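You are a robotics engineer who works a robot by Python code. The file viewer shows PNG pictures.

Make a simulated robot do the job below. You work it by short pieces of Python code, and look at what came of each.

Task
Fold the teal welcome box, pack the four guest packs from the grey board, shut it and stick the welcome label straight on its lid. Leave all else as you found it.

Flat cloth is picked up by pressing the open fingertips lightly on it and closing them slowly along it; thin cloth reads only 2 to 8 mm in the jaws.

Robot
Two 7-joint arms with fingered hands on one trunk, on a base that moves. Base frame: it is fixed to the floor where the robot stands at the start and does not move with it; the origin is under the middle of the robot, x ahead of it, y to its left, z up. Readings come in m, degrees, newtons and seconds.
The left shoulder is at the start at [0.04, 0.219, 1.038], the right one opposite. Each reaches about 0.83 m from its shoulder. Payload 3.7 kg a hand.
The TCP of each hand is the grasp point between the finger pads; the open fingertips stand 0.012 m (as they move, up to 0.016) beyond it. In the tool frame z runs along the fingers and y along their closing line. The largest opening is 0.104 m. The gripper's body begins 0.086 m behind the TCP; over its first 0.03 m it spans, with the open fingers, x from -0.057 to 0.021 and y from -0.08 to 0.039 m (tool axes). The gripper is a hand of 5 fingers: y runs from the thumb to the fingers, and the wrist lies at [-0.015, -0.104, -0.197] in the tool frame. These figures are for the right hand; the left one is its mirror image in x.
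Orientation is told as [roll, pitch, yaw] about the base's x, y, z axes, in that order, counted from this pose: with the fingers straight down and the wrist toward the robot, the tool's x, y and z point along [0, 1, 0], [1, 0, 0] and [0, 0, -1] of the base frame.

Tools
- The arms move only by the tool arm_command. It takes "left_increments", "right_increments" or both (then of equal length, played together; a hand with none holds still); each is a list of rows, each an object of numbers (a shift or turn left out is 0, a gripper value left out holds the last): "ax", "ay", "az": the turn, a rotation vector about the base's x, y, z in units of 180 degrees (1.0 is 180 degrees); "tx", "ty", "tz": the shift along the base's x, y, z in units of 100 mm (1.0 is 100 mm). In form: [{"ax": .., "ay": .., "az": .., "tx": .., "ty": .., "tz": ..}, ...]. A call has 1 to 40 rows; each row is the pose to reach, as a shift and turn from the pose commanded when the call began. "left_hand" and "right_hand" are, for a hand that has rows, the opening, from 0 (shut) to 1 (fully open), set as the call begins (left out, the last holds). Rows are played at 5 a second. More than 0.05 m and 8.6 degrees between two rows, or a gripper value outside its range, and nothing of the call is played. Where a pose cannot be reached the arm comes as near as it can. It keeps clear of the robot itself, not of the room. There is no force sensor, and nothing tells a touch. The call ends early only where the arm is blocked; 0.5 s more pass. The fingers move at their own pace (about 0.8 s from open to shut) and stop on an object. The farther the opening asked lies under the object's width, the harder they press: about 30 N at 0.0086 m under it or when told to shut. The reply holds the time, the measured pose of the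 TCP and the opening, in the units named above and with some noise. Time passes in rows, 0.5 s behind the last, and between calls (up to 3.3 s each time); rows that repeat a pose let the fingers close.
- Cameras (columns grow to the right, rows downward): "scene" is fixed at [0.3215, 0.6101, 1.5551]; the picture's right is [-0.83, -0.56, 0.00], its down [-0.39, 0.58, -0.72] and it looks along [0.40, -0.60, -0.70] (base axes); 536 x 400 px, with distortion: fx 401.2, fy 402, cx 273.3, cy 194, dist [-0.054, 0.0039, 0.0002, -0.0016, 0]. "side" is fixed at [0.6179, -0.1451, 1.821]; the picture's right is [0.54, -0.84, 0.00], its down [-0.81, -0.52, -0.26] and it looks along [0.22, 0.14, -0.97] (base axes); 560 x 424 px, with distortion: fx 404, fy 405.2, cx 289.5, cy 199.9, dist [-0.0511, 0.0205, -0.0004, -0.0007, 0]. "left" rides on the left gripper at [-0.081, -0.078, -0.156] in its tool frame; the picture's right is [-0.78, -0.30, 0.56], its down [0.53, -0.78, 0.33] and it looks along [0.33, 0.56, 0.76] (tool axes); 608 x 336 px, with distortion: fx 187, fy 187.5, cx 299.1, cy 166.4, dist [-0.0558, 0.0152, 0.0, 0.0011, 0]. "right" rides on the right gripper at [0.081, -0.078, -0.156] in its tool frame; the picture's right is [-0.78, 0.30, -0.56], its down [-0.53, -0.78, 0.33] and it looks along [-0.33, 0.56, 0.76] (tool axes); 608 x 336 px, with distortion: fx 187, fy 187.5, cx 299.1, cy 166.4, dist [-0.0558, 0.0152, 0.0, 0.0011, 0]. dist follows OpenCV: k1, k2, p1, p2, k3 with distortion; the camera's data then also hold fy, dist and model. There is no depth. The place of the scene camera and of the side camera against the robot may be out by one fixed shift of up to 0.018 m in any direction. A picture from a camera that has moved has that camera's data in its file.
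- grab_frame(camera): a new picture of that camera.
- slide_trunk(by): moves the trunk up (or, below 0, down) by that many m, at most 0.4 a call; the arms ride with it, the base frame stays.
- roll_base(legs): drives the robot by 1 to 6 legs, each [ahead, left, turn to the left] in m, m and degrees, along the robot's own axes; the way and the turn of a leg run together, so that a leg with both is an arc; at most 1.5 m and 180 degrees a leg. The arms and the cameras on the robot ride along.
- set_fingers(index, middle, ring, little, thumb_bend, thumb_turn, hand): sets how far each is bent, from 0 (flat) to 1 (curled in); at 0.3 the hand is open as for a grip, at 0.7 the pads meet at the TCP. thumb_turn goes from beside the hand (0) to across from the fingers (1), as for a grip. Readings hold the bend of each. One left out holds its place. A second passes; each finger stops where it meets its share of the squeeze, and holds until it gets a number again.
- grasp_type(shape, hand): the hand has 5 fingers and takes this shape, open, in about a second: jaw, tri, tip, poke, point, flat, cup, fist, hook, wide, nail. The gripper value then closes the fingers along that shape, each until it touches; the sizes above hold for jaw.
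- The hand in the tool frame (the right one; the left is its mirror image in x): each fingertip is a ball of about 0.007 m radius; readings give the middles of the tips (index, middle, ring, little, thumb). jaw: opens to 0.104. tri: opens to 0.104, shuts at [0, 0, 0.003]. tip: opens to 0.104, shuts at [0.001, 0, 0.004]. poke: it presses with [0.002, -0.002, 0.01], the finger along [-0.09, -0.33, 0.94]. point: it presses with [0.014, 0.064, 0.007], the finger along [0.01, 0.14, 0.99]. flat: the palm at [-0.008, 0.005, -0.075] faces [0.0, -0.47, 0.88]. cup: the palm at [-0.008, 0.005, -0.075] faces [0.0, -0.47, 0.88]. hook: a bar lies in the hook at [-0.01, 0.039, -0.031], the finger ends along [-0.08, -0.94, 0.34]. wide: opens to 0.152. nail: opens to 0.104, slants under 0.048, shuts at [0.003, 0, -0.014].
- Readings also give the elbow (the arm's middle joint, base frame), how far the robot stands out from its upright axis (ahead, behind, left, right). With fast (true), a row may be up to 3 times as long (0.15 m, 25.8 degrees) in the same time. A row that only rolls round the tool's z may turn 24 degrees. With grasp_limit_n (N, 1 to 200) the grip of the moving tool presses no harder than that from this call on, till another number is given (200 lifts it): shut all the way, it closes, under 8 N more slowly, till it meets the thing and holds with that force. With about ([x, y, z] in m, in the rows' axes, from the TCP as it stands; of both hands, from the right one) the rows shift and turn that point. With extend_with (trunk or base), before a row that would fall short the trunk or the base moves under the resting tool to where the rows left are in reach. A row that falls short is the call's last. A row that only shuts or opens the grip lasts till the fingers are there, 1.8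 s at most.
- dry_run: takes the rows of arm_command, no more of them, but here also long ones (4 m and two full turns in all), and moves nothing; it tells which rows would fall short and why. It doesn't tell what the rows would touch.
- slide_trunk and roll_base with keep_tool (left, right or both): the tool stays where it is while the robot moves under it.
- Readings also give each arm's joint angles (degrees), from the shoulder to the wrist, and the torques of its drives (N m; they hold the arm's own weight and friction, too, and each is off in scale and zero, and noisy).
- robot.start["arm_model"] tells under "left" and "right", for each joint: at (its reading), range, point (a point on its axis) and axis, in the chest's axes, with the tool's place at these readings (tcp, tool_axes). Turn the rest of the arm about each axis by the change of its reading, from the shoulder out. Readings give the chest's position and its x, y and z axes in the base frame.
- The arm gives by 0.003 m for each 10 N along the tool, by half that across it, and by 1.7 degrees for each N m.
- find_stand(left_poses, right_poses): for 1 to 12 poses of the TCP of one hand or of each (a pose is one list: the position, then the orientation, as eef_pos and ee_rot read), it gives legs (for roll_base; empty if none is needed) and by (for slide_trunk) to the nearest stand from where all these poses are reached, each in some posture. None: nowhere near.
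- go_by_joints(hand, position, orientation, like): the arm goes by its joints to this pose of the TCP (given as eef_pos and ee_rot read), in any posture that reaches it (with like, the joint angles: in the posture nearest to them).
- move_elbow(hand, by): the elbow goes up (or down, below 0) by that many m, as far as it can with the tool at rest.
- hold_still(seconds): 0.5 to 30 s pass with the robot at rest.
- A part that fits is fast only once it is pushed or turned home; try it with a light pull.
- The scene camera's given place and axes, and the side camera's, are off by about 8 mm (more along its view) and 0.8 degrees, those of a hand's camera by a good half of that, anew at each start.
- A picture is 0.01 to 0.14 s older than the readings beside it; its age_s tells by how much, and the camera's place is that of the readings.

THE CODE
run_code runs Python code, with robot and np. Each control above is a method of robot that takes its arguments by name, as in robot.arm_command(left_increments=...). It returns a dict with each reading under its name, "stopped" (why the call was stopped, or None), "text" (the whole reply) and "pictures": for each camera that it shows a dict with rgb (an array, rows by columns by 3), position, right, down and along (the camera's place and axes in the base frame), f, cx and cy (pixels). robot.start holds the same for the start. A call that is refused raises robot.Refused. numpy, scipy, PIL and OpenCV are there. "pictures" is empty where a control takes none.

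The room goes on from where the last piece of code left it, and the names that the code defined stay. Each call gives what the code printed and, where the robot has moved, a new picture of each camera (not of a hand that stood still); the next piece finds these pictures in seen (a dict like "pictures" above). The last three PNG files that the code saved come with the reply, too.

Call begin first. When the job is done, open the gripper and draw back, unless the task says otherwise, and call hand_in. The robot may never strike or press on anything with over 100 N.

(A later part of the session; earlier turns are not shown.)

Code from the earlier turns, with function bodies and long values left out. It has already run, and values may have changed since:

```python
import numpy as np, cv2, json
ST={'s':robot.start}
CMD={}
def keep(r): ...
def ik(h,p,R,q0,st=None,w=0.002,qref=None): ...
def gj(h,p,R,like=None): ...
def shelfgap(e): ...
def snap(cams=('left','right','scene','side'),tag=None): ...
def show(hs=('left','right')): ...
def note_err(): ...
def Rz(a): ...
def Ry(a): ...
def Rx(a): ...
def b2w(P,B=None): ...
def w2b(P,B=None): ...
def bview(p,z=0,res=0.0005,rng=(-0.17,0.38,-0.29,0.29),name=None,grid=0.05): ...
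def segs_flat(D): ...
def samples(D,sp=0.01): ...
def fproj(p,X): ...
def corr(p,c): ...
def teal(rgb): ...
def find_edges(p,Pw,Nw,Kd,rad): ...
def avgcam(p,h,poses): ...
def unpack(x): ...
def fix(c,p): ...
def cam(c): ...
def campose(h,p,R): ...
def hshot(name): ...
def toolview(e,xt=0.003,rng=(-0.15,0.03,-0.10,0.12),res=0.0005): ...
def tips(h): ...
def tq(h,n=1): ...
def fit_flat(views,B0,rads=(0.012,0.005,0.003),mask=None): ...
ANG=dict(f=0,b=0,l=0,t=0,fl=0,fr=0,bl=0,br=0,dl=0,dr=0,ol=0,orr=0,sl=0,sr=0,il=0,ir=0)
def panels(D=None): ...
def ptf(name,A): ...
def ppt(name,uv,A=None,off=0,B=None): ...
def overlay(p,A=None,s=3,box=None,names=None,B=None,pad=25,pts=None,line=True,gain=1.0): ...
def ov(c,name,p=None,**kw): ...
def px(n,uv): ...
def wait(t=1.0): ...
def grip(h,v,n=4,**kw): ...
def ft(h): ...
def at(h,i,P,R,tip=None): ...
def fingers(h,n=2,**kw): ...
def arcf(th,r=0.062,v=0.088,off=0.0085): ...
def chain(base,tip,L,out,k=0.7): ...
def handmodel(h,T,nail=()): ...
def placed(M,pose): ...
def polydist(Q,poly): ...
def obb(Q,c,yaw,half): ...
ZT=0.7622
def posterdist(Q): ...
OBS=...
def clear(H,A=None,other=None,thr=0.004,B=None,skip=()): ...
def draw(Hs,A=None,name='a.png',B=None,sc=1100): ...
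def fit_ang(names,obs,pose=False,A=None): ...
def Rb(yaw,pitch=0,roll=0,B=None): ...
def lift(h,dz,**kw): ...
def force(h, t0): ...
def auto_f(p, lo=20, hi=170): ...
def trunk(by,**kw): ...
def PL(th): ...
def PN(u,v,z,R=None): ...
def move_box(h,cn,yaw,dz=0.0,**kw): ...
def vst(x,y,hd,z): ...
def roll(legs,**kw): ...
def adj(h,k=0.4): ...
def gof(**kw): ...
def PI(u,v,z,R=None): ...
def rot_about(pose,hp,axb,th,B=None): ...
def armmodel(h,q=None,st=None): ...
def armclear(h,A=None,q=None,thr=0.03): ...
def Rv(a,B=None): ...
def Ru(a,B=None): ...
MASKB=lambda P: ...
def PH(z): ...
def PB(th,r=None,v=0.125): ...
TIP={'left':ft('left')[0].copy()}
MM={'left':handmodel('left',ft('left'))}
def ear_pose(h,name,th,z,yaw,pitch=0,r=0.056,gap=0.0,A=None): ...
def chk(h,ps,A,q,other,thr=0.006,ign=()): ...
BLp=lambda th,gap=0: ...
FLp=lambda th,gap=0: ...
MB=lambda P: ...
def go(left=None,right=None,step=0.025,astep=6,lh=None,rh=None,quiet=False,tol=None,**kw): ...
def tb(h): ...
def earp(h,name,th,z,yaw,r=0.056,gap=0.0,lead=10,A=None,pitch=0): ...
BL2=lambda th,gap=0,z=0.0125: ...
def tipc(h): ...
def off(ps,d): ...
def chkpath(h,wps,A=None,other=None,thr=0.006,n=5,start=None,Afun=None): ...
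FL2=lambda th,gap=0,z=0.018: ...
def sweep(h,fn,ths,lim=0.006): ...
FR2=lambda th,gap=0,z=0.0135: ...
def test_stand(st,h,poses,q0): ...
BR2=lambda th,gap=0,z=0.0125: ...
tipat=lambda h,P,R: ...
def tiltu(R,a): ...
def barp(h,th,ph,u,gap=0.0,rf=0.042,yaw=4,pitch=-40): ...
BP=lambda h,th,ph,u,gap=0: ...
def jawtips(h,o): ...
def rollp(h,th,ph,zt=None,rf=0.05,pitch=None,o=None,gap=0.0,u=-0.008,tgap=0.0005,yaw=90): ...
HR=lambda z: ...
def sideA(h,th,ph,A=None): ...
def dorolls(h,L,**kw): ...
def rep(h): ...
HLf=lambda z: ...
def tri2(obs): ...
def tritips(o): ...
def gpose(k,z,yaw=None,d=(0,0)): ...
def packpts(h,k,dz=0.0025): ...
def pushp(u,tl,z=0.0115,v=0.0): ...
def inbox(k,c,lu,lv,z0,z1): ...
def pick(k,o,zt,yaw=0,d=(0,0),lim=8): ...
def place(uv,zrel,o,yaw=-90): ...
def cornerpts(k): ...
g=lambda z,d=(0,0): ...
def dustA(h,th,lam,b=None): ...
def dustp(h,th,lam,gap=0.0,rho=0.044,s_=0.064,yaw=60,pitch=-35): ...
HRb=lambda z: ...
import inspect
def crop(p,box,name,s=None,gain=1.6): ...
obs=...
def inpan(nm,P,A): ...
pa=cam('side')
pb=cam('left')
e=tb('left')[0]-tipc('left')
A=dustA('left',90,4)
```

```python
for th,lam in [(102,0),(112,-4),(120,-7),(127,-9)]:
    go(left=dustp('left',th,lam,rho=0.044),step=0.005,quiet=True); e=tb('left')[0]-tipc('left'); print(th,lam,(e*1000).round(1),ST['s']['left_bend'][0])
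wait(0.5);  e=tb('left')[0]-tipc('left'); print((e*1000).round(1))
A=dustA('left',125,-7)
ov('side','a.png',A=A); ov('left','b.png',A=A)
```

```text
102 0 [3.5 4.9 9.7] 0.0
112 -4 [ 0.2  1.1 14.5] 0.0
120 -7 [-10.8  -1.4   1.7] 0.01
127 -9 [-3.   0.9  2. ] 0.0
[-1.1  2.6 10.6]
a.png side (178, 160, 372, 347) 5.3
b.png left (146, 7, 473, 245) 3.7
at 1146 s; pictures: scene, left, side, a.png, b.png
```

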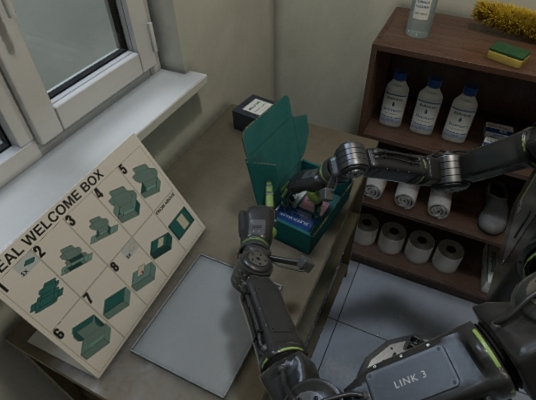

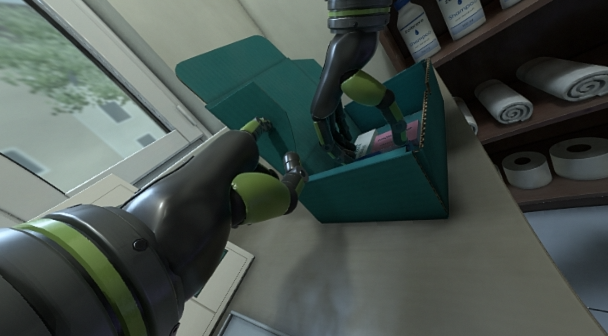

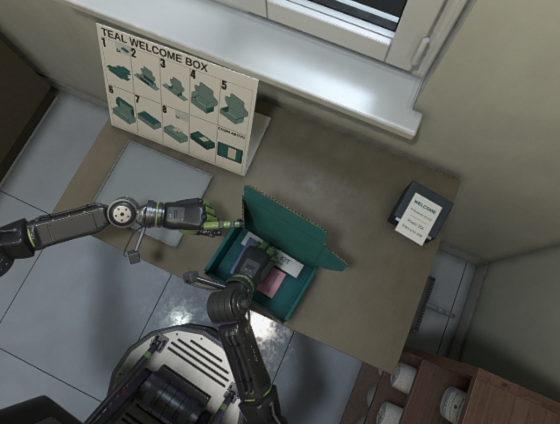

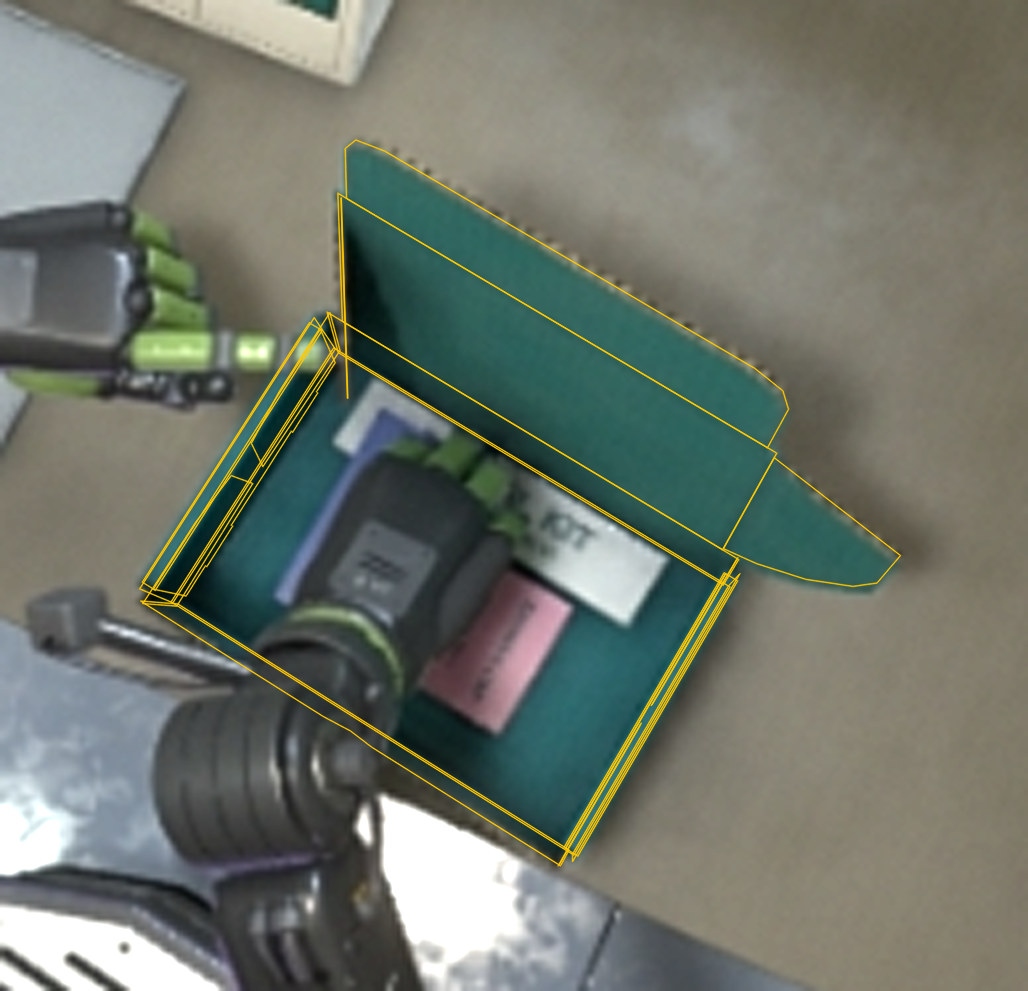

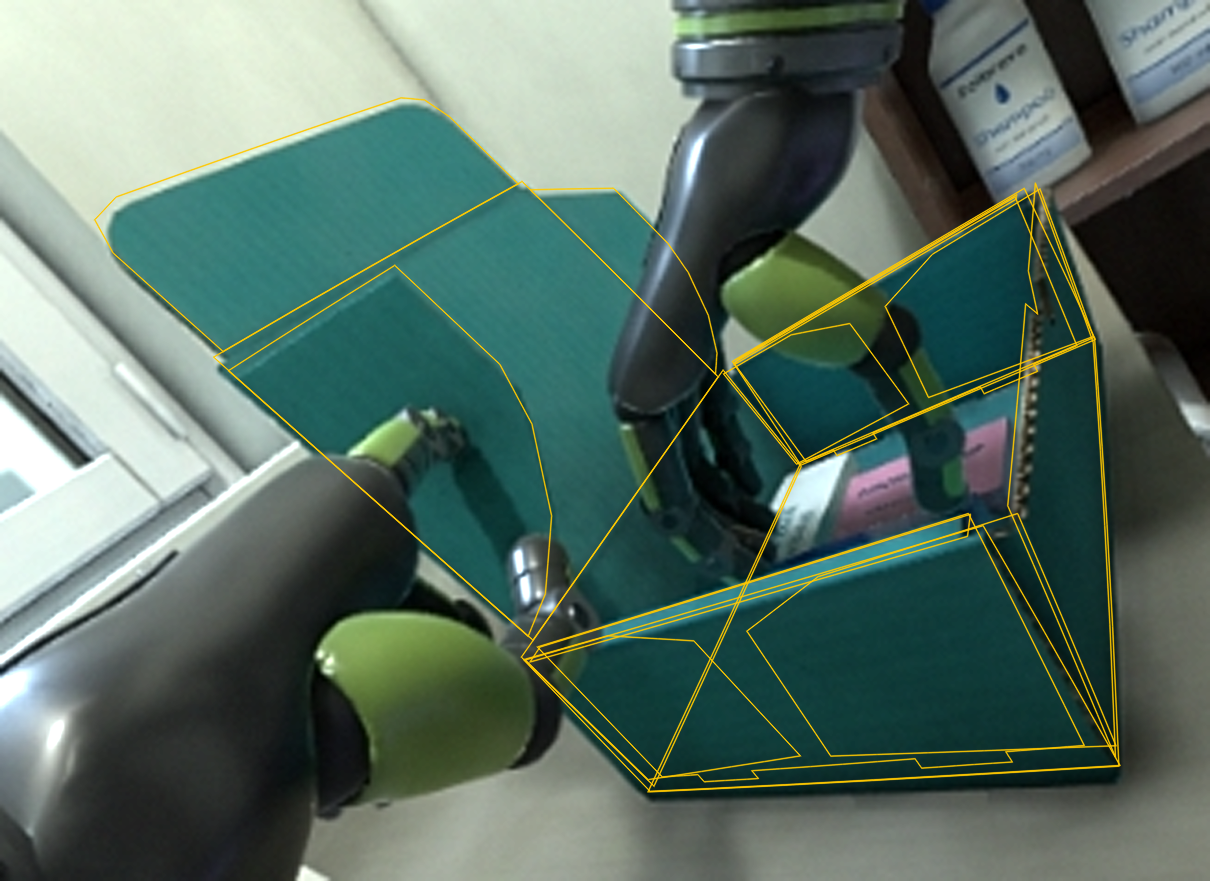

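```python
go(left=[dustp('left',110,-3),dustp('left',95,0),dustp('left',80,1,0.012),dustp('left',75,1,0.03)],step=0.008,quiet=True)
wait(1.0)
A=dustA('left',88,1)
ov('side','a.png',A=A); ov('scene','b.png',A=A); ov('right','c.png',A=A)
```

```text
a.png side (178, 172, 368, 347) 5.7
b.png scene (228, 71, 378, 279) 4.8
c.png right (135, 0, 608, 336) 2.5
at 1150 s; pictures: scene, left, side, a.png, b.png, c.png
```

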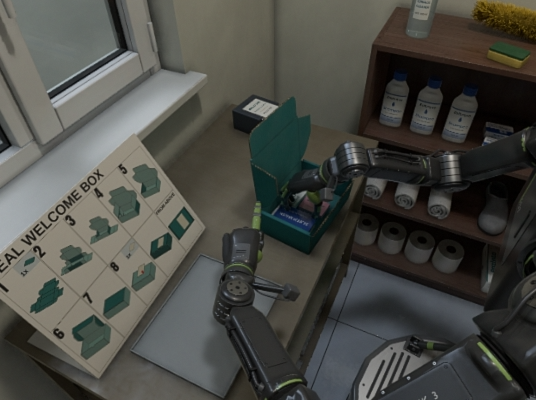

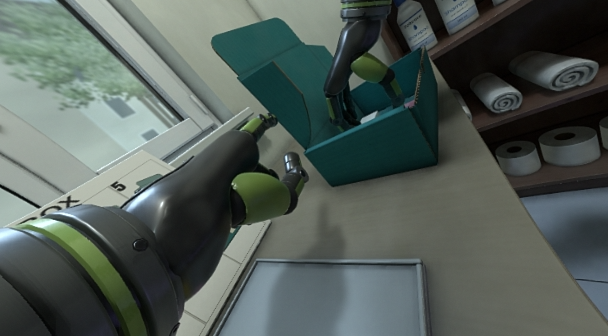

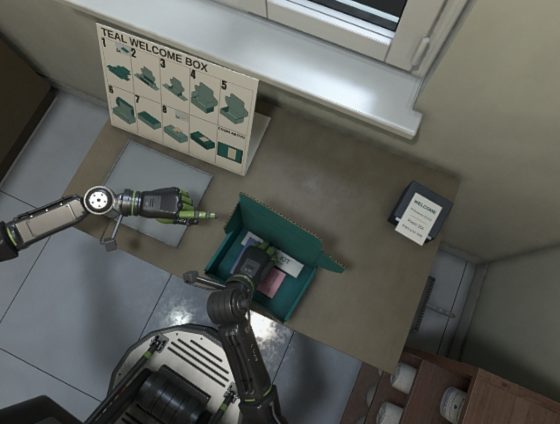

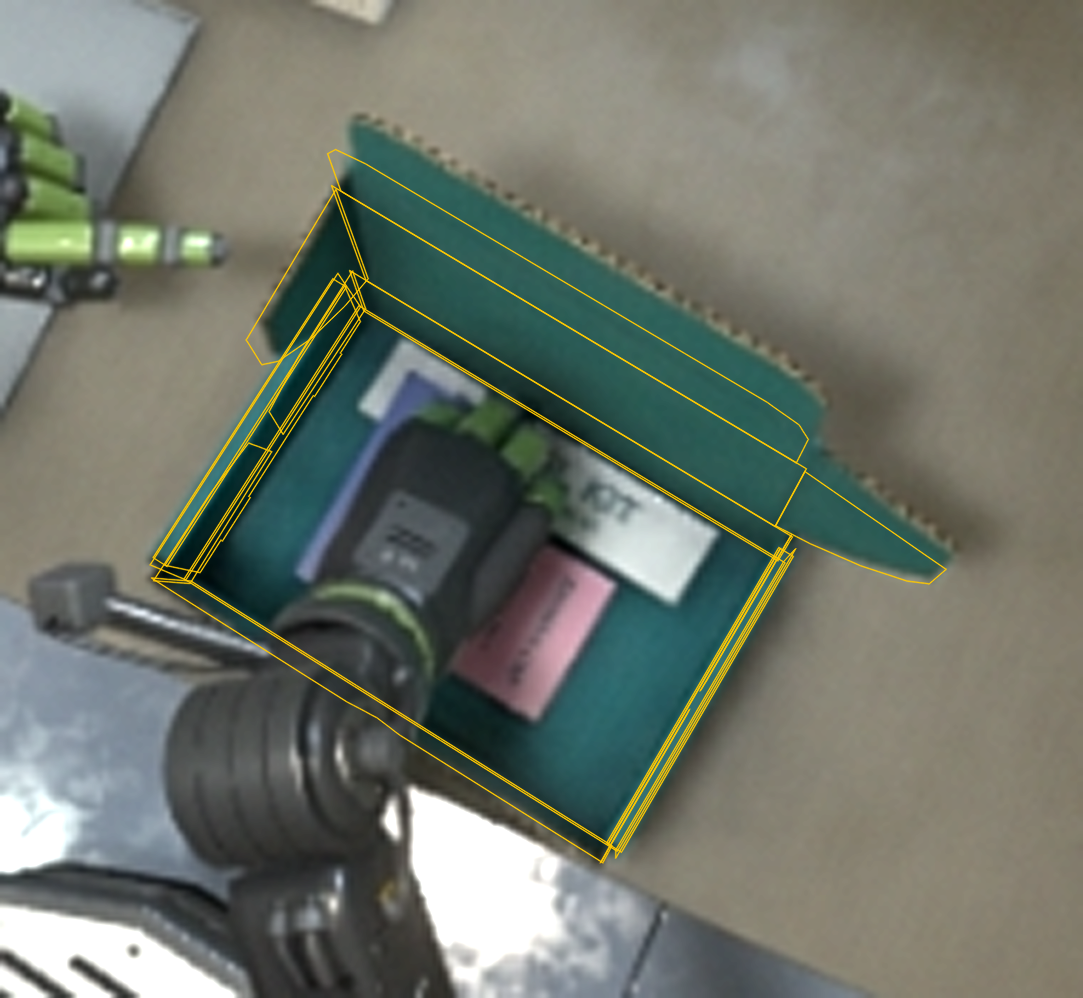

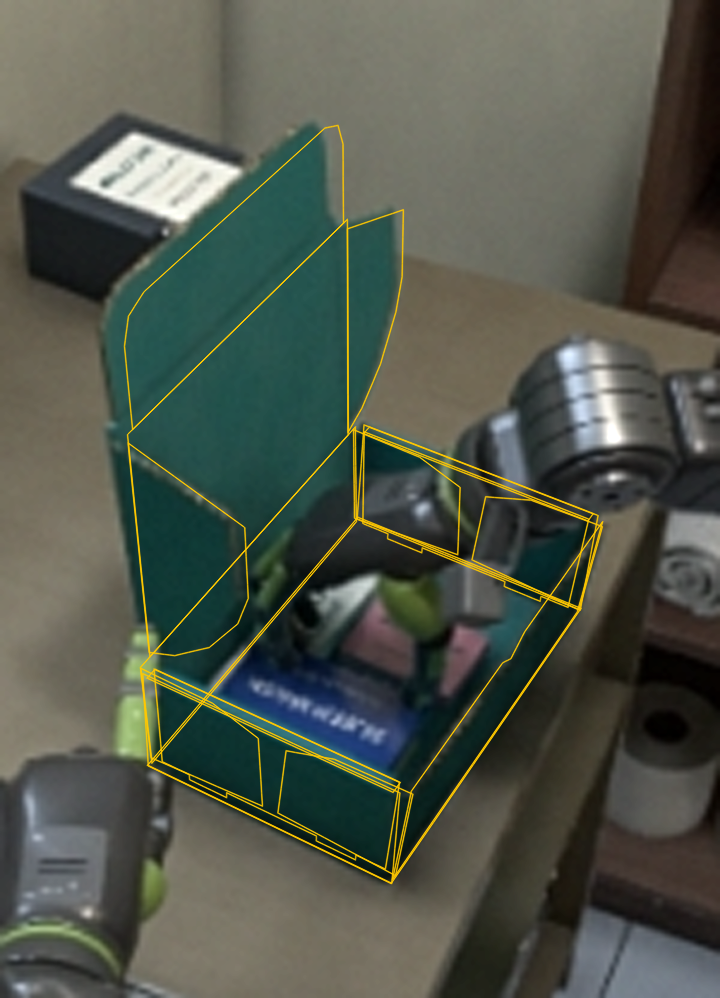

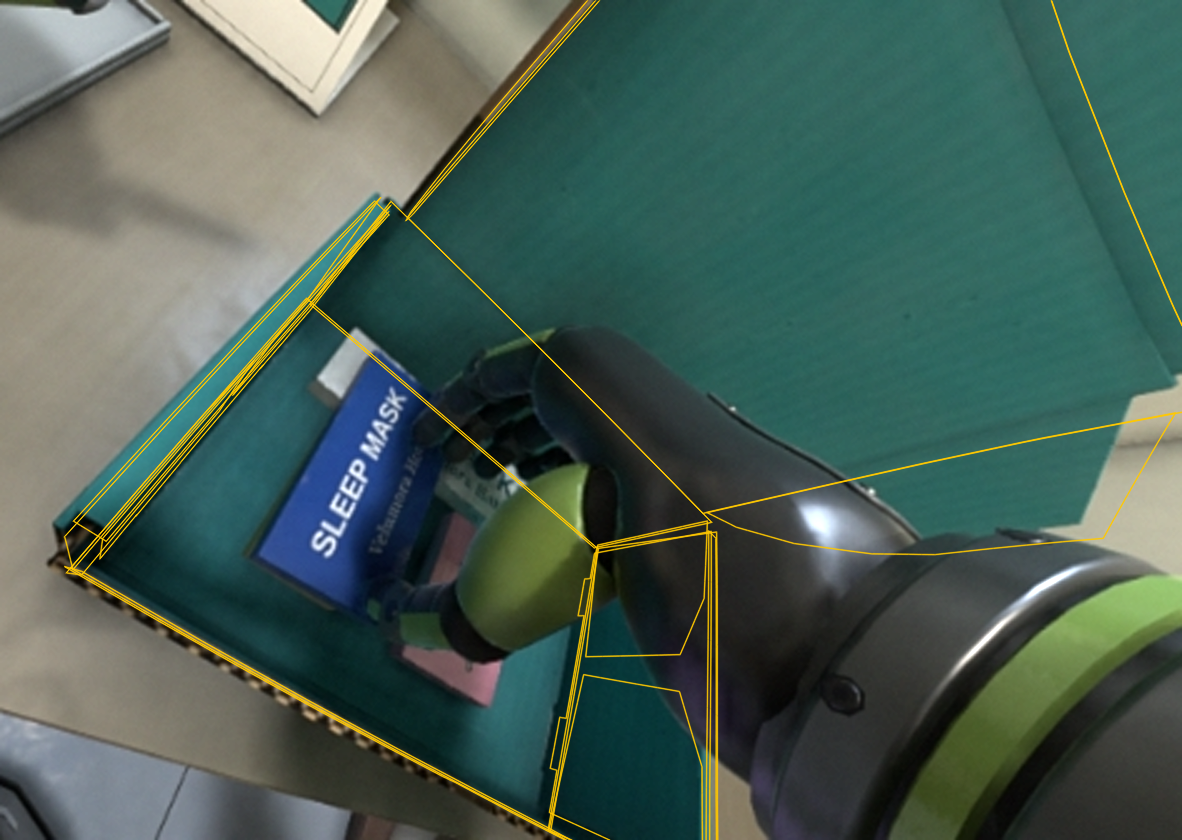

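```python
ANG.update(dl=88,l=-3)
HLb=lambda z:(b2w([0.0,0.032,0.030+z]),Rb(-6,-0.7))
MLj=handmodel('left',jawtips('left',0.55)); MLp=MM['left']; MRj=MM['right']
TIP['right']=TIP['left']*[-1,1,1]
tl=ft('left').copy(); print(tl)
MRp=handmodel('right',tl*[-1,1,1])
MM['left']=MLj; MM['right']=MRp
print(chk('left',HLb(0.005),ANG,np.array([36,12,-41,98,11,-86,37.]),None,thr=0.015))
othL=placed(MLj,HLb(0.005))
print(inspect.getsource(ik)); print(ST['s']['left_joint angles'],ST['s']['right_joint angles'])
for yaw in (50,60):
    q=np.array(ST['s']['right_joint angles'])
    for th,lam in [(0,0),(22,10),(50,10),(80,6),(104,0),(127,-9)]:
        ps=dustp('right',th,lam,yaw=yaw); q,c,e=chk('right',ps,dustA('right',th,lam),q,othL,thr=0.012); print(yaw,th,lam,w2b(ps[0]+ps[1]@TIP['right']).round(4),q.round(),c,e)
MM['left']=MLp; MM['right']=MRj
```

```text
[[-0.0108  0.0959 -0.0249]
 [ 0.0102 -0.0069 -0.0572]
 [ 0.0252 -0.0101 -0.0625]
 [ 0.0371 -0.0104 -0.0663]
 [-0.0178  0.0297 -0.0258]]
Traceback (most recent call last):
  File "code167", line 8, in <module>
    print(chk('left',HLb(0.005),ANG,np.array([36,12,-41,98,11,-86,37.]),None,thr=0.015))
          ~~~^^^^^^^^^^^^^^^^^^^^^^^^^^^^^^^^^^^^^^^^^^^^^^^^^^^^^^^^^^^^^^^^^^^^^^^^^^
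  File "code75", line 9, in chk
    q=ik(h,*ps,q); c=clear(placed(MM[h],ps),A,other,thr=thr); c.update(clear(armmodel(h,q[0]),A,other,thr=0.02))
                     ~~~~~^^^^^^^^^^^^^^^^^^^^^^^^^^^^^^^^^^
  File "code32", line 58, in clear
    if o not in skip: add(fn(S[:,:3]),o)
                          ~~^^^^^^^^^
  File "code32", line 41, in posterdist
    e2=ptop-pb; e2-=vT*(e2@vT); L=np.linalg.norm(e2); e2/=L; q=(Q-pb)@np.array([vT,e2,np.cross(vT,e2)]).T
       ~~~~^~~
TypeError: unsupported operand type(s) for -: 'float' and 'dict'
at 1150 s; pictures: none, as the robot has not moved
```

```python
import linecache
pb=np.array([0.843,0.157,ZT])
MM['left']=MLj; MM['right']=MRp
print(chk('left',HLb(0.005),ANG,np.array([36,12,-41,98,11,-86,37.]),None,thr=0.015))
othL=placed(MLj,HLb(0.005))
print(ST['s']['left_joint angles'],ST['s']['right_joint angles'])
for yaw in (50,60):
    q=np.array(ST['s']['right_joint angles'])
    for th,lam in [(0,0),(22,10),(50,10),(80,6),(104,0),(127,-9)]:
        ps=dustp('right',th,lam,yaw=yaw); q,c,e=chk('right',ps,dustA('right',th,lam),q,othL,thr=0.012); print(yaw,th,lam,w2b(ps[0]+ps[1]@TIP['right']).round(4),q.round(),c,e)
MM['left']=MLp; MM['right']=MRj
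```

```text
(array([ 39.4405,  -1.5807, -48.0262,  85.6814,   2.4994, -85.7379,  43.5375]), {'mid1:b': 7.2, 'mid2:b': 7.2, 'rng1:b': 12.3, 'rng2:b': 12.3, 'mid1:l': 7.8, 'mid2:l': 7.8, 'rng1:l': 12.3, 'rng2:l': 12.3, 'idxT:dental': 8.6, 'midT:dental': 8.0, 'rngT:dental': 12.6, 'idxT:yellow': 12.7, 'midT:yellow': 12.3, 'thT:yellow': 8.5, 'idx2:blue': 4.9, 'idxT:blue': -5.4, 'litT:blue': 11.4, 'mid2:blue': 1.0, 'midT:blue': -6.0, 'rng2:blue': 7.3, 'rngT:blue': -1.4, 'th2:blue': 11.6, 'thT:blue': -5.5}, (np.float64(0.0), ''))
[45.4, 47.9, -60.7, 83.7, 131.8, -29.6, -76.3] [36.7, 13.4, -44.0, 96.8, 12.0, -84.1, 39.0]
50 0 0 [ 0.1094 -0.1467  0.1326] [ 34.  20.  14.  60.  77. -76. -77.] {'idx1:dr': 2.4, 'idx2:dr': -0.2, 'idxT:dr': 10.6} (np.float64(0.0), np.float64(0.178))
50 22 10 [ 0.0625 -0.1486  0.134 ] [ 25.  21.  17.  74.  79. -78. -71.] {'idx1:dr': 9.0, 'idx2:dr': 0.0, 'idxT:dr': 3.0} (np.float64(0.0), np.float64(0.182))
50 50 10 [ 0.0383 -0.1374  0.1315] [ 19.  19.  18.  81.  79. -78. -69.] {'idx2:dr': 3.5, 'idxT:dr': 1.4} (np.float64(0.0), np.float64(0.191))
50 80 6 [ 0.0311 -0.1187  0.1332] [ 17.  18.  18.  86.  78. -77. -66.] {'idx2:dr': 8.4, 'idxT:dr': 1.4} (np.float64(0.0), np.float64(0.201))
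50 104 0 [ 0.038  -0.1003  0.1375] [ 18.  16.  16.  87.  76. -76. -65.] {'idx2:dr': 11.3, 'idxT:dr': 1.2} (np.float64(0.0), np.float64(0.209))
50 127 -9 [ 0.0546 -0.083   0.1419] [ 21.  15.  14.  85.  73. -74. -64.] {'idxT:dr': 1.0} (np.float64(0.0), np.float64(0.215))
60 0 0 [ 0.1032 -0.1467  0.133 ] [ 46.  22.  13.  40.  77. -86. -89.] {'idx1:dr': 6.1, 'idx2:dr': -0.2, 'idxT:dr': 6.3} (np.float64(0.0), np.float64(0.163))
60 22 10 [ 0.0586 -0.1469  0.1336] [ 34.  22.  17.  59.  79. -88. -81.] {'idx1:dr': 10.9, 'idx2:dr': -0.1, 'idxT:dr': 0.8} (np.float64(0.0), np.float64(0.17))
60 50 10 [ 0.0383 -0.1374  0.1315] [ 29.  21.  18.  67.  80. -88. -78.] {'idx2:dr': 5.5, 'idxT:dr': 1.4} (np.float64(0.0), np.float64(0.178))
60 80 6 [ 0.0311 -0.1187  0.1332] [ 26.  19.  18.  72.  79. -87. -75.] {'idx2:dr': 9.8, 'idxT:dr': 1.3} (np.float64(0.0), np.float64(0.189))
60 104 0 [ 0.038  -0.1003  0.1375] [ 27.  17.  16.  74.  78. -86. -74.] {'idx2:dr': 11.8, 'idxT:dr': 1.1} (np.float64(0.0), np.float64(0.197))
60 127 -9 [ 0.0546 -0.083   0.1419] [ 29.  16.  14.  72.  76. -84. -73.] {'idxT:dr': 0.8} (np.float64(0.0), np.float64(0.204))
at 1150 s; pictures: none, as the robot has not moved
```

```python
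go(right=[HRb(0.012)],step=0.004,tol=0.018,quiet=True)
w1=[HRb(0.05),(b2w([-0.02,0.01,0.14]),Rb(6,-0.7)),(b2w([-0.08,-0.12,0.17]),Rb(25,-10)),(b2w([-0.06,-0.24,0.12]),Rb(45,-28))]
chkpath('right',w1,other=placed(MM['left'],CMD['left']),thr=0.012)
go(right=w1,step=0.025)
keep(robot.grasp_type(shape='point',hand='right'))
print(fingers('right',3,index=0.0)); print(ST['s']['right_bend'])
```

```text
0 [40, 13, -42, 101, 14, -91, 38] {'mid1:b': 10.9, 'mid2:b': 10.7, 'mid1:l': 8.7, 'mid2:l': 8.7, 'idxT:blue': 9.2, 'midT:blue': 8.6, 'thT:blue': 9.1} ik 0.0 0.229
1 [44, 14, -38, 109, 19, -102, 38] {} ik 0.0 0.217
2 [25, 41, -13, 129, 48, -86, 15] {} ik 0.0 0.098
3 [5, 41, 15, 102, 89, -68, -48] {} ik 0.0 0.102
right [ 0.6073 -0.2759  0.8811] [  0.  -28.   46.9] err mm [-0.1 -1.3 -3.3] deg [ 0.  -0.  -0.1] open 0.0569 
   q [2.9, 47.3, 10.9, 102.2, 94.2, -61.1, -48.0] elbow [0.2068, -0.4217, 0.9251] gap 0.080
[[ 0.012   0.096  -0.0245]
 [-0.0089 -0.0069 -0.0568]
 [-0.0241 -0.0092 -0.0631]
 [-0.0367 -0.0099 -0.0672]
 [ 0.0177  0.0311 -0.0268]]
[0.0, 1.0, 1.0, 1.0, 0.99, 0.87]
at 1160 s; pictures: scene, right, side
```

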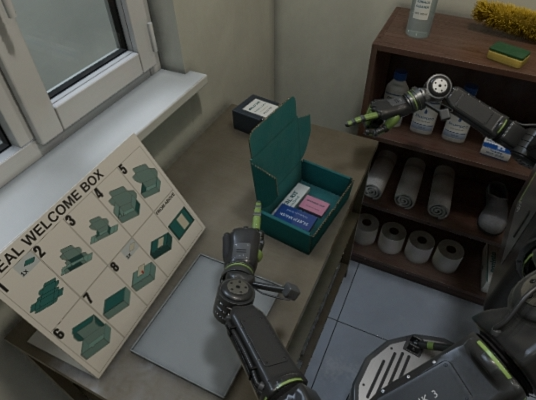

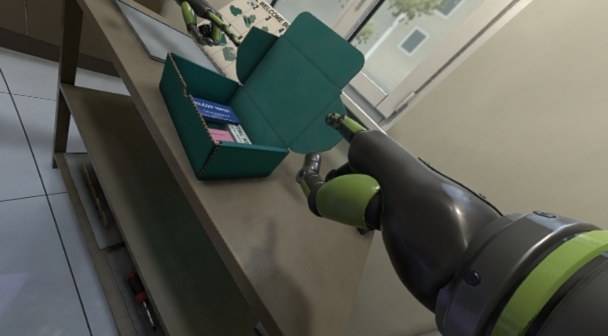

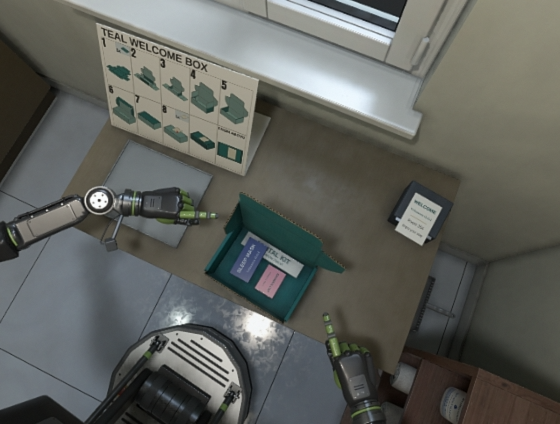

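```python
TIP['right']=np.array([0.0118,0.0958,-0.0237]); MM['right']=handmodel('right',ft('right')); MRp=MM['right']
w2=[(b2w([-0.08,0.20,0.14]),Rb(-45,-25))]
chkpath('left',w2,other=placed(MM['right'],CMD['right']),thr=0.02)
MM['left']=MLj
w3=[(b2w([-0.10,0.12,0.17]),Rb(-25,-10)),(b2w([-0.06,0.03,0.16]),Rb(-6,-0.7)),(b2w([-0.02,0.028,0.13]),Rb(-6,-0.7)),HLb(0.06),HLb(0.02)]
chkpath('left',w3,other=placed(MM['right'],CMD['right']),thr=0.015,start=w2[-1])
MM['left']=MLp
YR=54
p0=dustp('right',0,-3,0.014,yaw=YR)
w4=[off(p0,[-0.03,-0.075,0.0]),off(p0,[0.01,-0.05,0.0]),p0]
chkpath('right',w4,other=othL,thr=0.03)
```

```text
0 [118, 53, -146, 127, 158, 21, -62] {} ik 0.0 
0 [39, 20, -41, 131, 24, -99, 35] {} ik 0.0 
1 [49, -2, -50, 105, 11, -111, 49] {} ik 0.0 
2 [49, -1, -50, 95, 11, -101, 47] {} ik 0.0 
3 [47, 0, -51, 90, 10, -93, 47] {'mid1:l': 13.7, 'mid2:l': 13.7} ik 0.0 
4 [44, 1, -53, 87, 8, -88, 48] {'mid1:l': 8.8, 'mid2:l': 8.8, 'mid2:b': 10.8, 'mid1:b': 11.1, 'rng1:l': 14.1, 'rng2:l': 14.1, 'idxT:blue': 9.6, 'midT:blue': 9.0, 'rngT:blue': 13.6, 'thT:blue': 9.5} ik 0.0 
0 [45, 34, -3, 36, 99, -79, -91] {'wrist:shelf': -43.1, 'fore:shelf': -26.5, 'cuff:shelf': 15.0} ik 0.0 0.113
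1 [62, 28, -7, 8, 95, -78, -104] {'cuff:shelf': 18.9, 'wrist:shelf': -39.2, 'fore:shelf': -22.7} ik 0.0002 0.132
2 [43, 28, -6, 44, 95, -71, -85] {'wrist:shelf': -13.7, 'fore:shelf': 2.8, 'idx1:dr': 11.8, 'idx2:dr': 11.8, 'idxT:dr': 24.6} ik 0.0 0.142
at 1160 s; pictures: none, as the robot has not moved
```

```python
def shelfclr(ps,q=None):
    S,n=placed(MM['right'],ps); return round(float((OBS['shelf'](S[:,:3])-S[:,3]).min()*1000))
print('now',shelfclr(CMD['right']))
for yaw in (30,40,45,50,55):
    print(yaw,[shelfclr(dustp('right',th,lam,g,yaw=yaw)) for th,lam,g in [(0,-3,0.014),(0,-3,0),(22,10,0),(50,10,0),(90,4,0),(127,-9,0)]],[shelfclr(tipat('right',P,Rb(yaw,-35))) for P in ([0.06,-0.19,0.133],[0.11,-0.19,0.133],[0.125,-0.17,0.133])])
w2=[(b2w([-0.03,0.21,0.13]),Rb(-50,-12)),(b2w([-0.08,0.18,0.16]),Rb(-35,-5))]
chkpath('left',w2,other=placed(MM['right'],CMD['right']),thr=0.02)
print(w2b(CMD['left'][0]))
```

```text
now 44
30 [104, 106, 108, 126, 155, 180] [73, 66, 84]
40 [68, 70, 74, 91, 118, 143] [36, 29, 47]
45 [52, 54, 59, 75, 101, 126] [20, 13, 30]
50 [38, 40, 45, 59, 86, 111] [4, -3, 15]
55 [25, 26, 32, 46, 73, 98] [-9, -16, 2]
0 [76, 57, -85, 110, 75, -37, 7] {} ik 0.0 
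1 [79, 51, -83, 125, 56, -61, 45] {} ik 0.0 
[0.0263 0.2133 0.0619]
at 1160 s; pictures: none, as the robot has not moved
```

```python
go(left=w2,step=0.02,astep=5)
keep(robot.grasp_type(shape='jaw',hand='left')); grip('left',0.55)
MM['left']=MLj
chkpath('left',w3,other=placed(MM['right'],CMD['right']),thr=0.012)
p0=dustp('right',0,-3,0.014,yaw=46)
w4=[tipat('right',[0.05,-0.20,0.135],Rb(36,-33)),tipat('right',[0.125,-0.185,0.133],Rb(36,-35)),tipat('right',[0.14,-0.16,0.133],Rb(40,-35)),p0]
print(w2b(p0[0]+p0[1]@TIP['right']))
chkpath('right',w4,other=othL,thr=0.04)
```

```text
left [0.5715 0.1418 0.9243] [ -0.1  -5.1 -33.2] err mm [-1.2 -2.7 -0.1] deg [-0.1 -0.  -0.2] open 0.0513 
   q [95.5, 51.3, -101.0, 125.2, 56.7, -52.1, 52.3] elbow [0.3694, 0.4911, 1.1517] 
0 [92, 39, -98, 131, 41, -70, 79] {} ik 0.0 
1 [92, 12, -94, 105, 53, -85, 90] {} ik 0.0 
2 [89, 11, -96, 95, 50, -78, 85] {} ik 0.0 
3 [85, 11, -99, 90, 47, -73, 84] {} ik 0.0 
4 [81, 10, -101, 87, 43, -70, 85] {'mid1:l': 8.8, 'mid2:l': 8.8, 'mid1:b': 11.1, 'mid2:b': 10.8, 'idxT:blue': 9.6, 'midT:blue': 9.0, 'thT:blue': 9.5} ik 0.0 
[ 0.1328 -0.1467  0.1284]
0 [9, 38, 6, 89, 90, -52, -56] {} ik 0.0 0.115
1 [25, 32, -1, 71, 89, -52, -63] {'idxT:dr': 18.9, 'idx2:dr': 23.5, 'idx1:dr': 33.6} ik 0.0 0.134
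2 [31, 29, -4, 65, 89, -55, -68] {'idx1:dr': 20.4, 'idx2:dr': 20.5, 'idxT:dr': 29.3, 'thT:dr': 31.8} ik 0.0 0.142
3 [35, 28, -4, 58, 92, -61, -74] {'idx1:dr': 10.8, 'idx2:dr': 11.6, 'idxT:dr': 29.4, 'palm:dr': 34.3, 'thT:dr': 26.9, 'th2:dr': 39.4} ik 0.0 0.144
at 1166 s; pictures: scene, left, side
```

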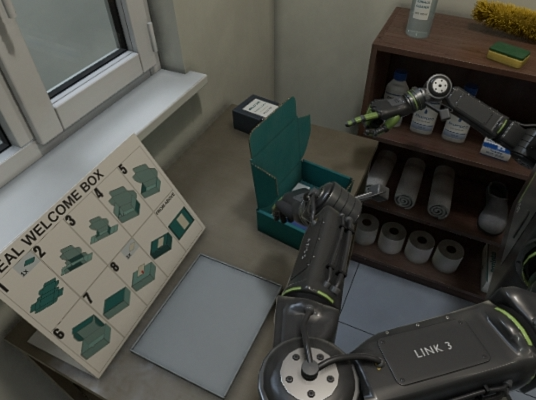

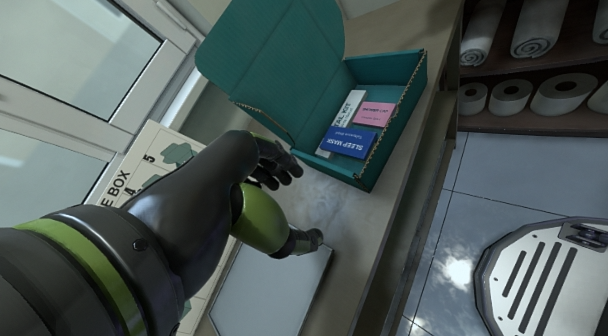

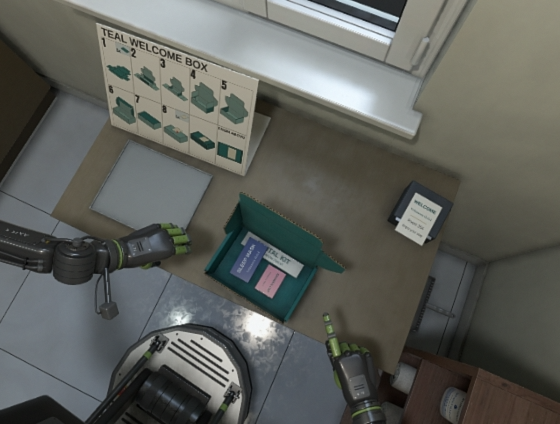

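```python
go(left=w3[:2],step=0.025)
keep(robot.move_elbow(hand='left',by=-0.2)); show(['left'])
go(left=w3[2:],step=0.02,quiet=True)
t0l=tq('left').copy()
go(left=HLb(0.0095),step=0.005,quiet=True); print(force('left',t0l))
go(left=HLb(0.003),step=0.003,tol=0.018,quiet=True); print(force('left',t0l))
go(left=HLb(-0.003),step=0.003,tol=0.018); print(force('left',t0l),tb('left').round(3))
go(right=w4,step=0.02)
print(tb('right')[0],tipc('right'))
ov('side','a.png'); ov('right','b.png')
```

```text
left [ 0.5965 -0.0043  0.927 ] [ 0.1 -0.5 -4.1] err mm [-1.4  0.4  2.6] deg [ 0.1  0.2 -0.1] open 0.0575 
   q [92.5, 13.2, -95.0, 105.6, 53.3, -84.0, 90.5] elbow [0.4749, 0.3131, 1.1474] 
left [ 0.5972 -0.0061  0.9243] [ 0.  -0.5 -4.2] err mm [-0.7 -1.4 -0.1] deg [ 0.   0.2 -0.2] open 0.0575 
   q [51.4, 0.4, -51.6, 105.4, 14.3, -110.5, 52.1] elbow [0.4185, 0.2442, 0.9497] 
[ 0.7 -0.4 -1. ]
[ 0.3 -0.6 -1.6]
left [ 0.6567 -0.002   0.7981] [-0.2 -0.6 -4.3] err mm [-1.1 -1.4  6.7] deg [-0.2  0.1 -0.3] open 0.0577 
   q [50.7, 6.6, -64.2, 86.2, 16.6, -82.9, 58.0] elbow [0.4103, 0.2752, 0.9415] 
[  1.1  -0.8 -11.3] [[ 0.034  0.022  0.029]
 [ 0.035  0.038  0.03 ]
 [ 0.037  0.054  0.034]
 [ 0.041  0.069  0.046]
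 [-0.037  0.034  0.03 ]]
right [ 0.7633 -0.2303  0.8201] [  0.1 -35.   47.8] err mm [1.1 0.4 1.7] deg [ 0.1  0.1 -0.1] open 0.0511 
   q [34.5, 28.4, -4.6, 59.0, 92.4, -60.8, -73.7] elbow [0.3523, -0.3308, 0.9162] gap 0.143
[ 0.1338 -0.1466  0.1308] [ 0.1328 -0.1467  0.1284]
a.png side (178, 166, 370, 347) 5.5
b.png right (0, 0, 410, 201) 2.9
at 1178 s; pictures: scene, right, left, side, a.png, b.png
```

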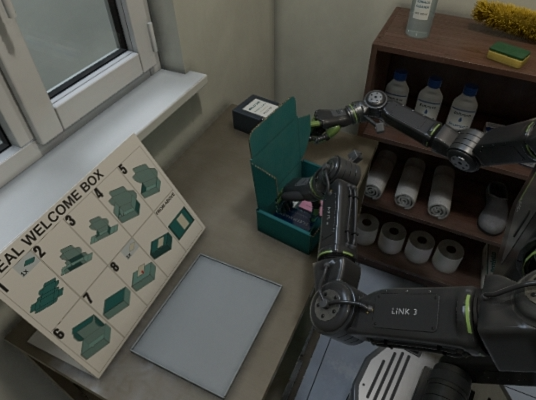

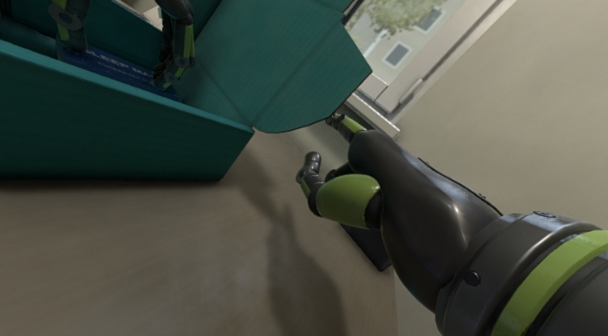

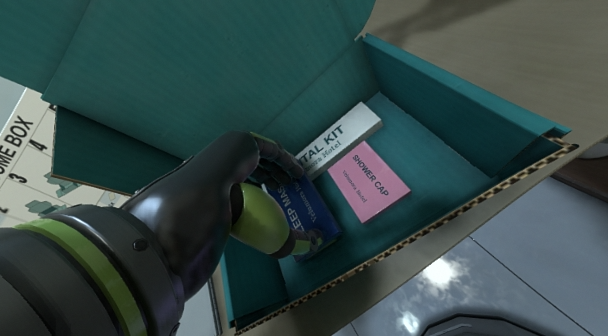

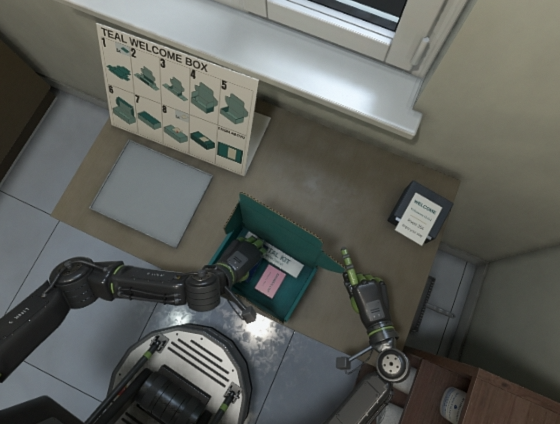

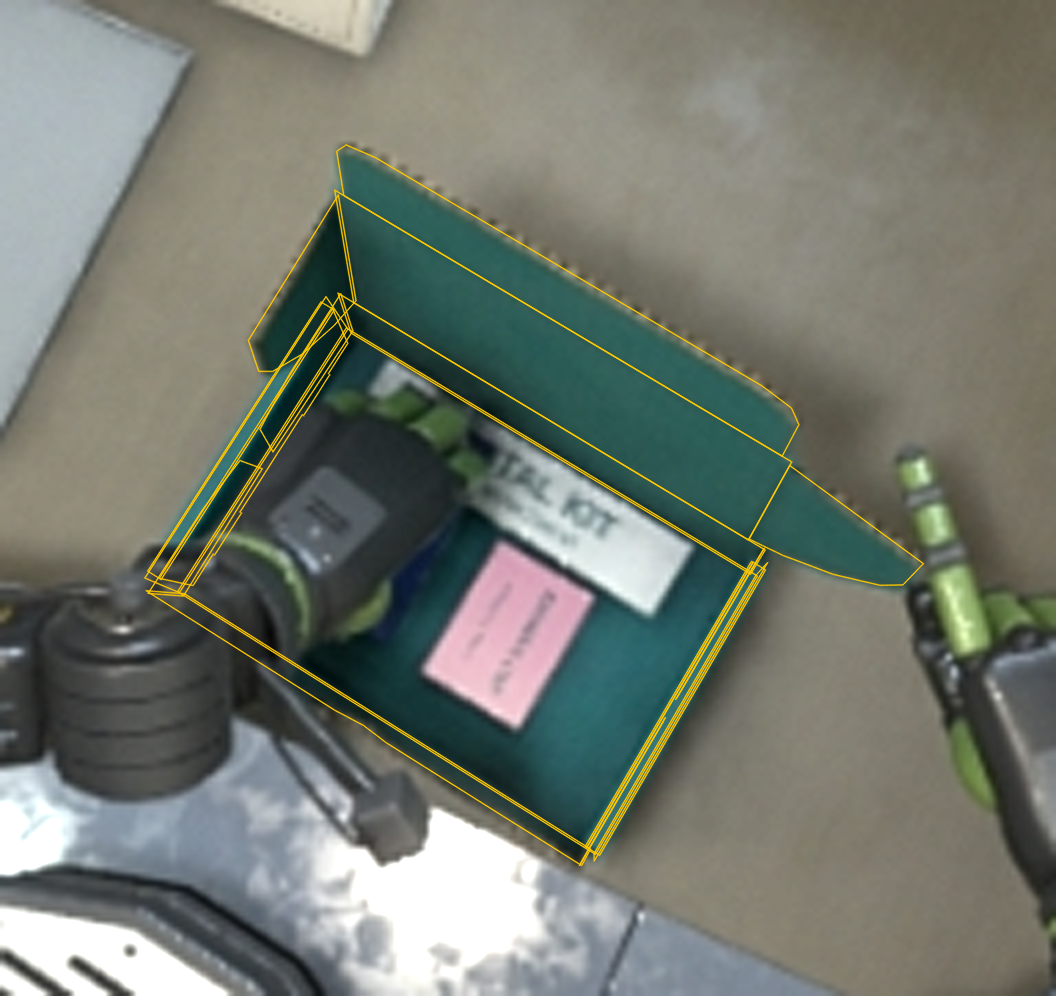

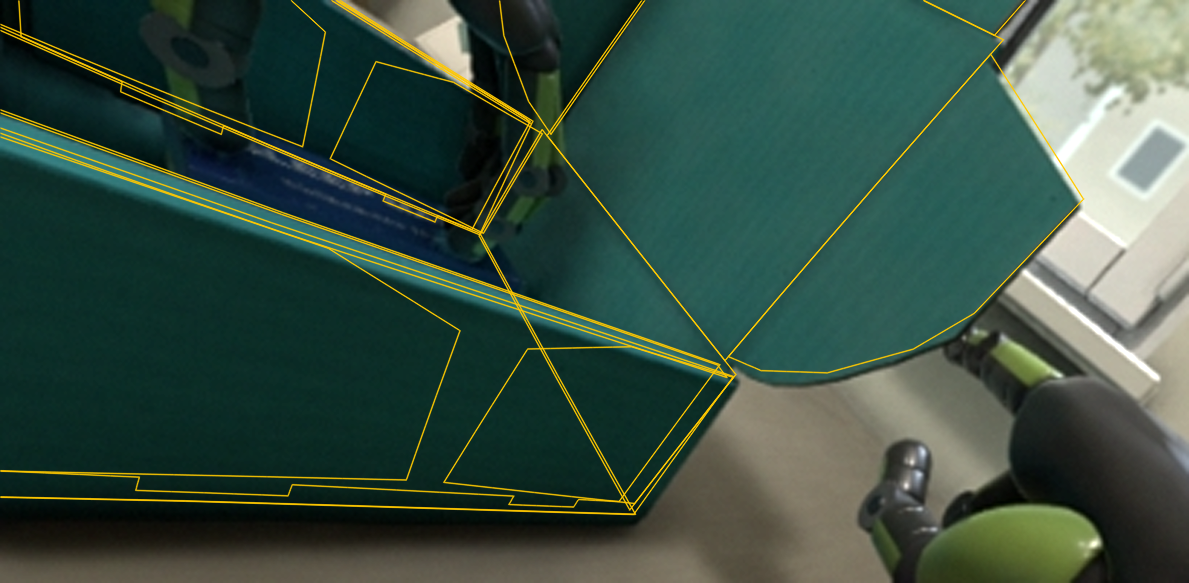

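```python
go(left=HLb(-0.0045),step=0.003,tol=0.018,quiet=True)
RS=[(0,-3,46),(10,4,48),(22,9,50),(35,11,52),(50,11,55),(65,9,58),(78,6,58),(90,3,58),(102,-1,58),(112,-4,58),(120,-7,58),(127,-9,58)]
print([shelfclr(dustp('right',th,lam,yaw=y)) for th,lam,y in RS])
for th,lam,y in RS[:6]:
    go(right=dustp('right',th,lam,yaw=y,rho=0.043),step=0.006,quiet=True); e=tb('right')[0]-tipc('right'); print(th,lam,(e*1000).round(1))
wait(0.5)
A=dustA('right',65,9)
ov('side','a.png',A=A); ov('right','b.png',A=A)
```

```text
[51, 46, 44, 47, 46, 48, 57, 65, 74, 81, 86, 90]
0 -3 [-0.3 -2.1  0.9]
10 4 [ 2.6 -0.8  1.4]
22 9 [ 4.  -4.7 -1.2]
35 11 [ 1.2 -3.6 -2.9]
50 11 [ 7.7 -5.1  9.4]
65 9 [ 5.3 -5.  10.1]
a.png side (178, 186, 342, 347) 6.2
b.png right (142, 0, 428, 216) 4.2
at 1187 s; pictures: scene, right, side, a.png, b.png
```

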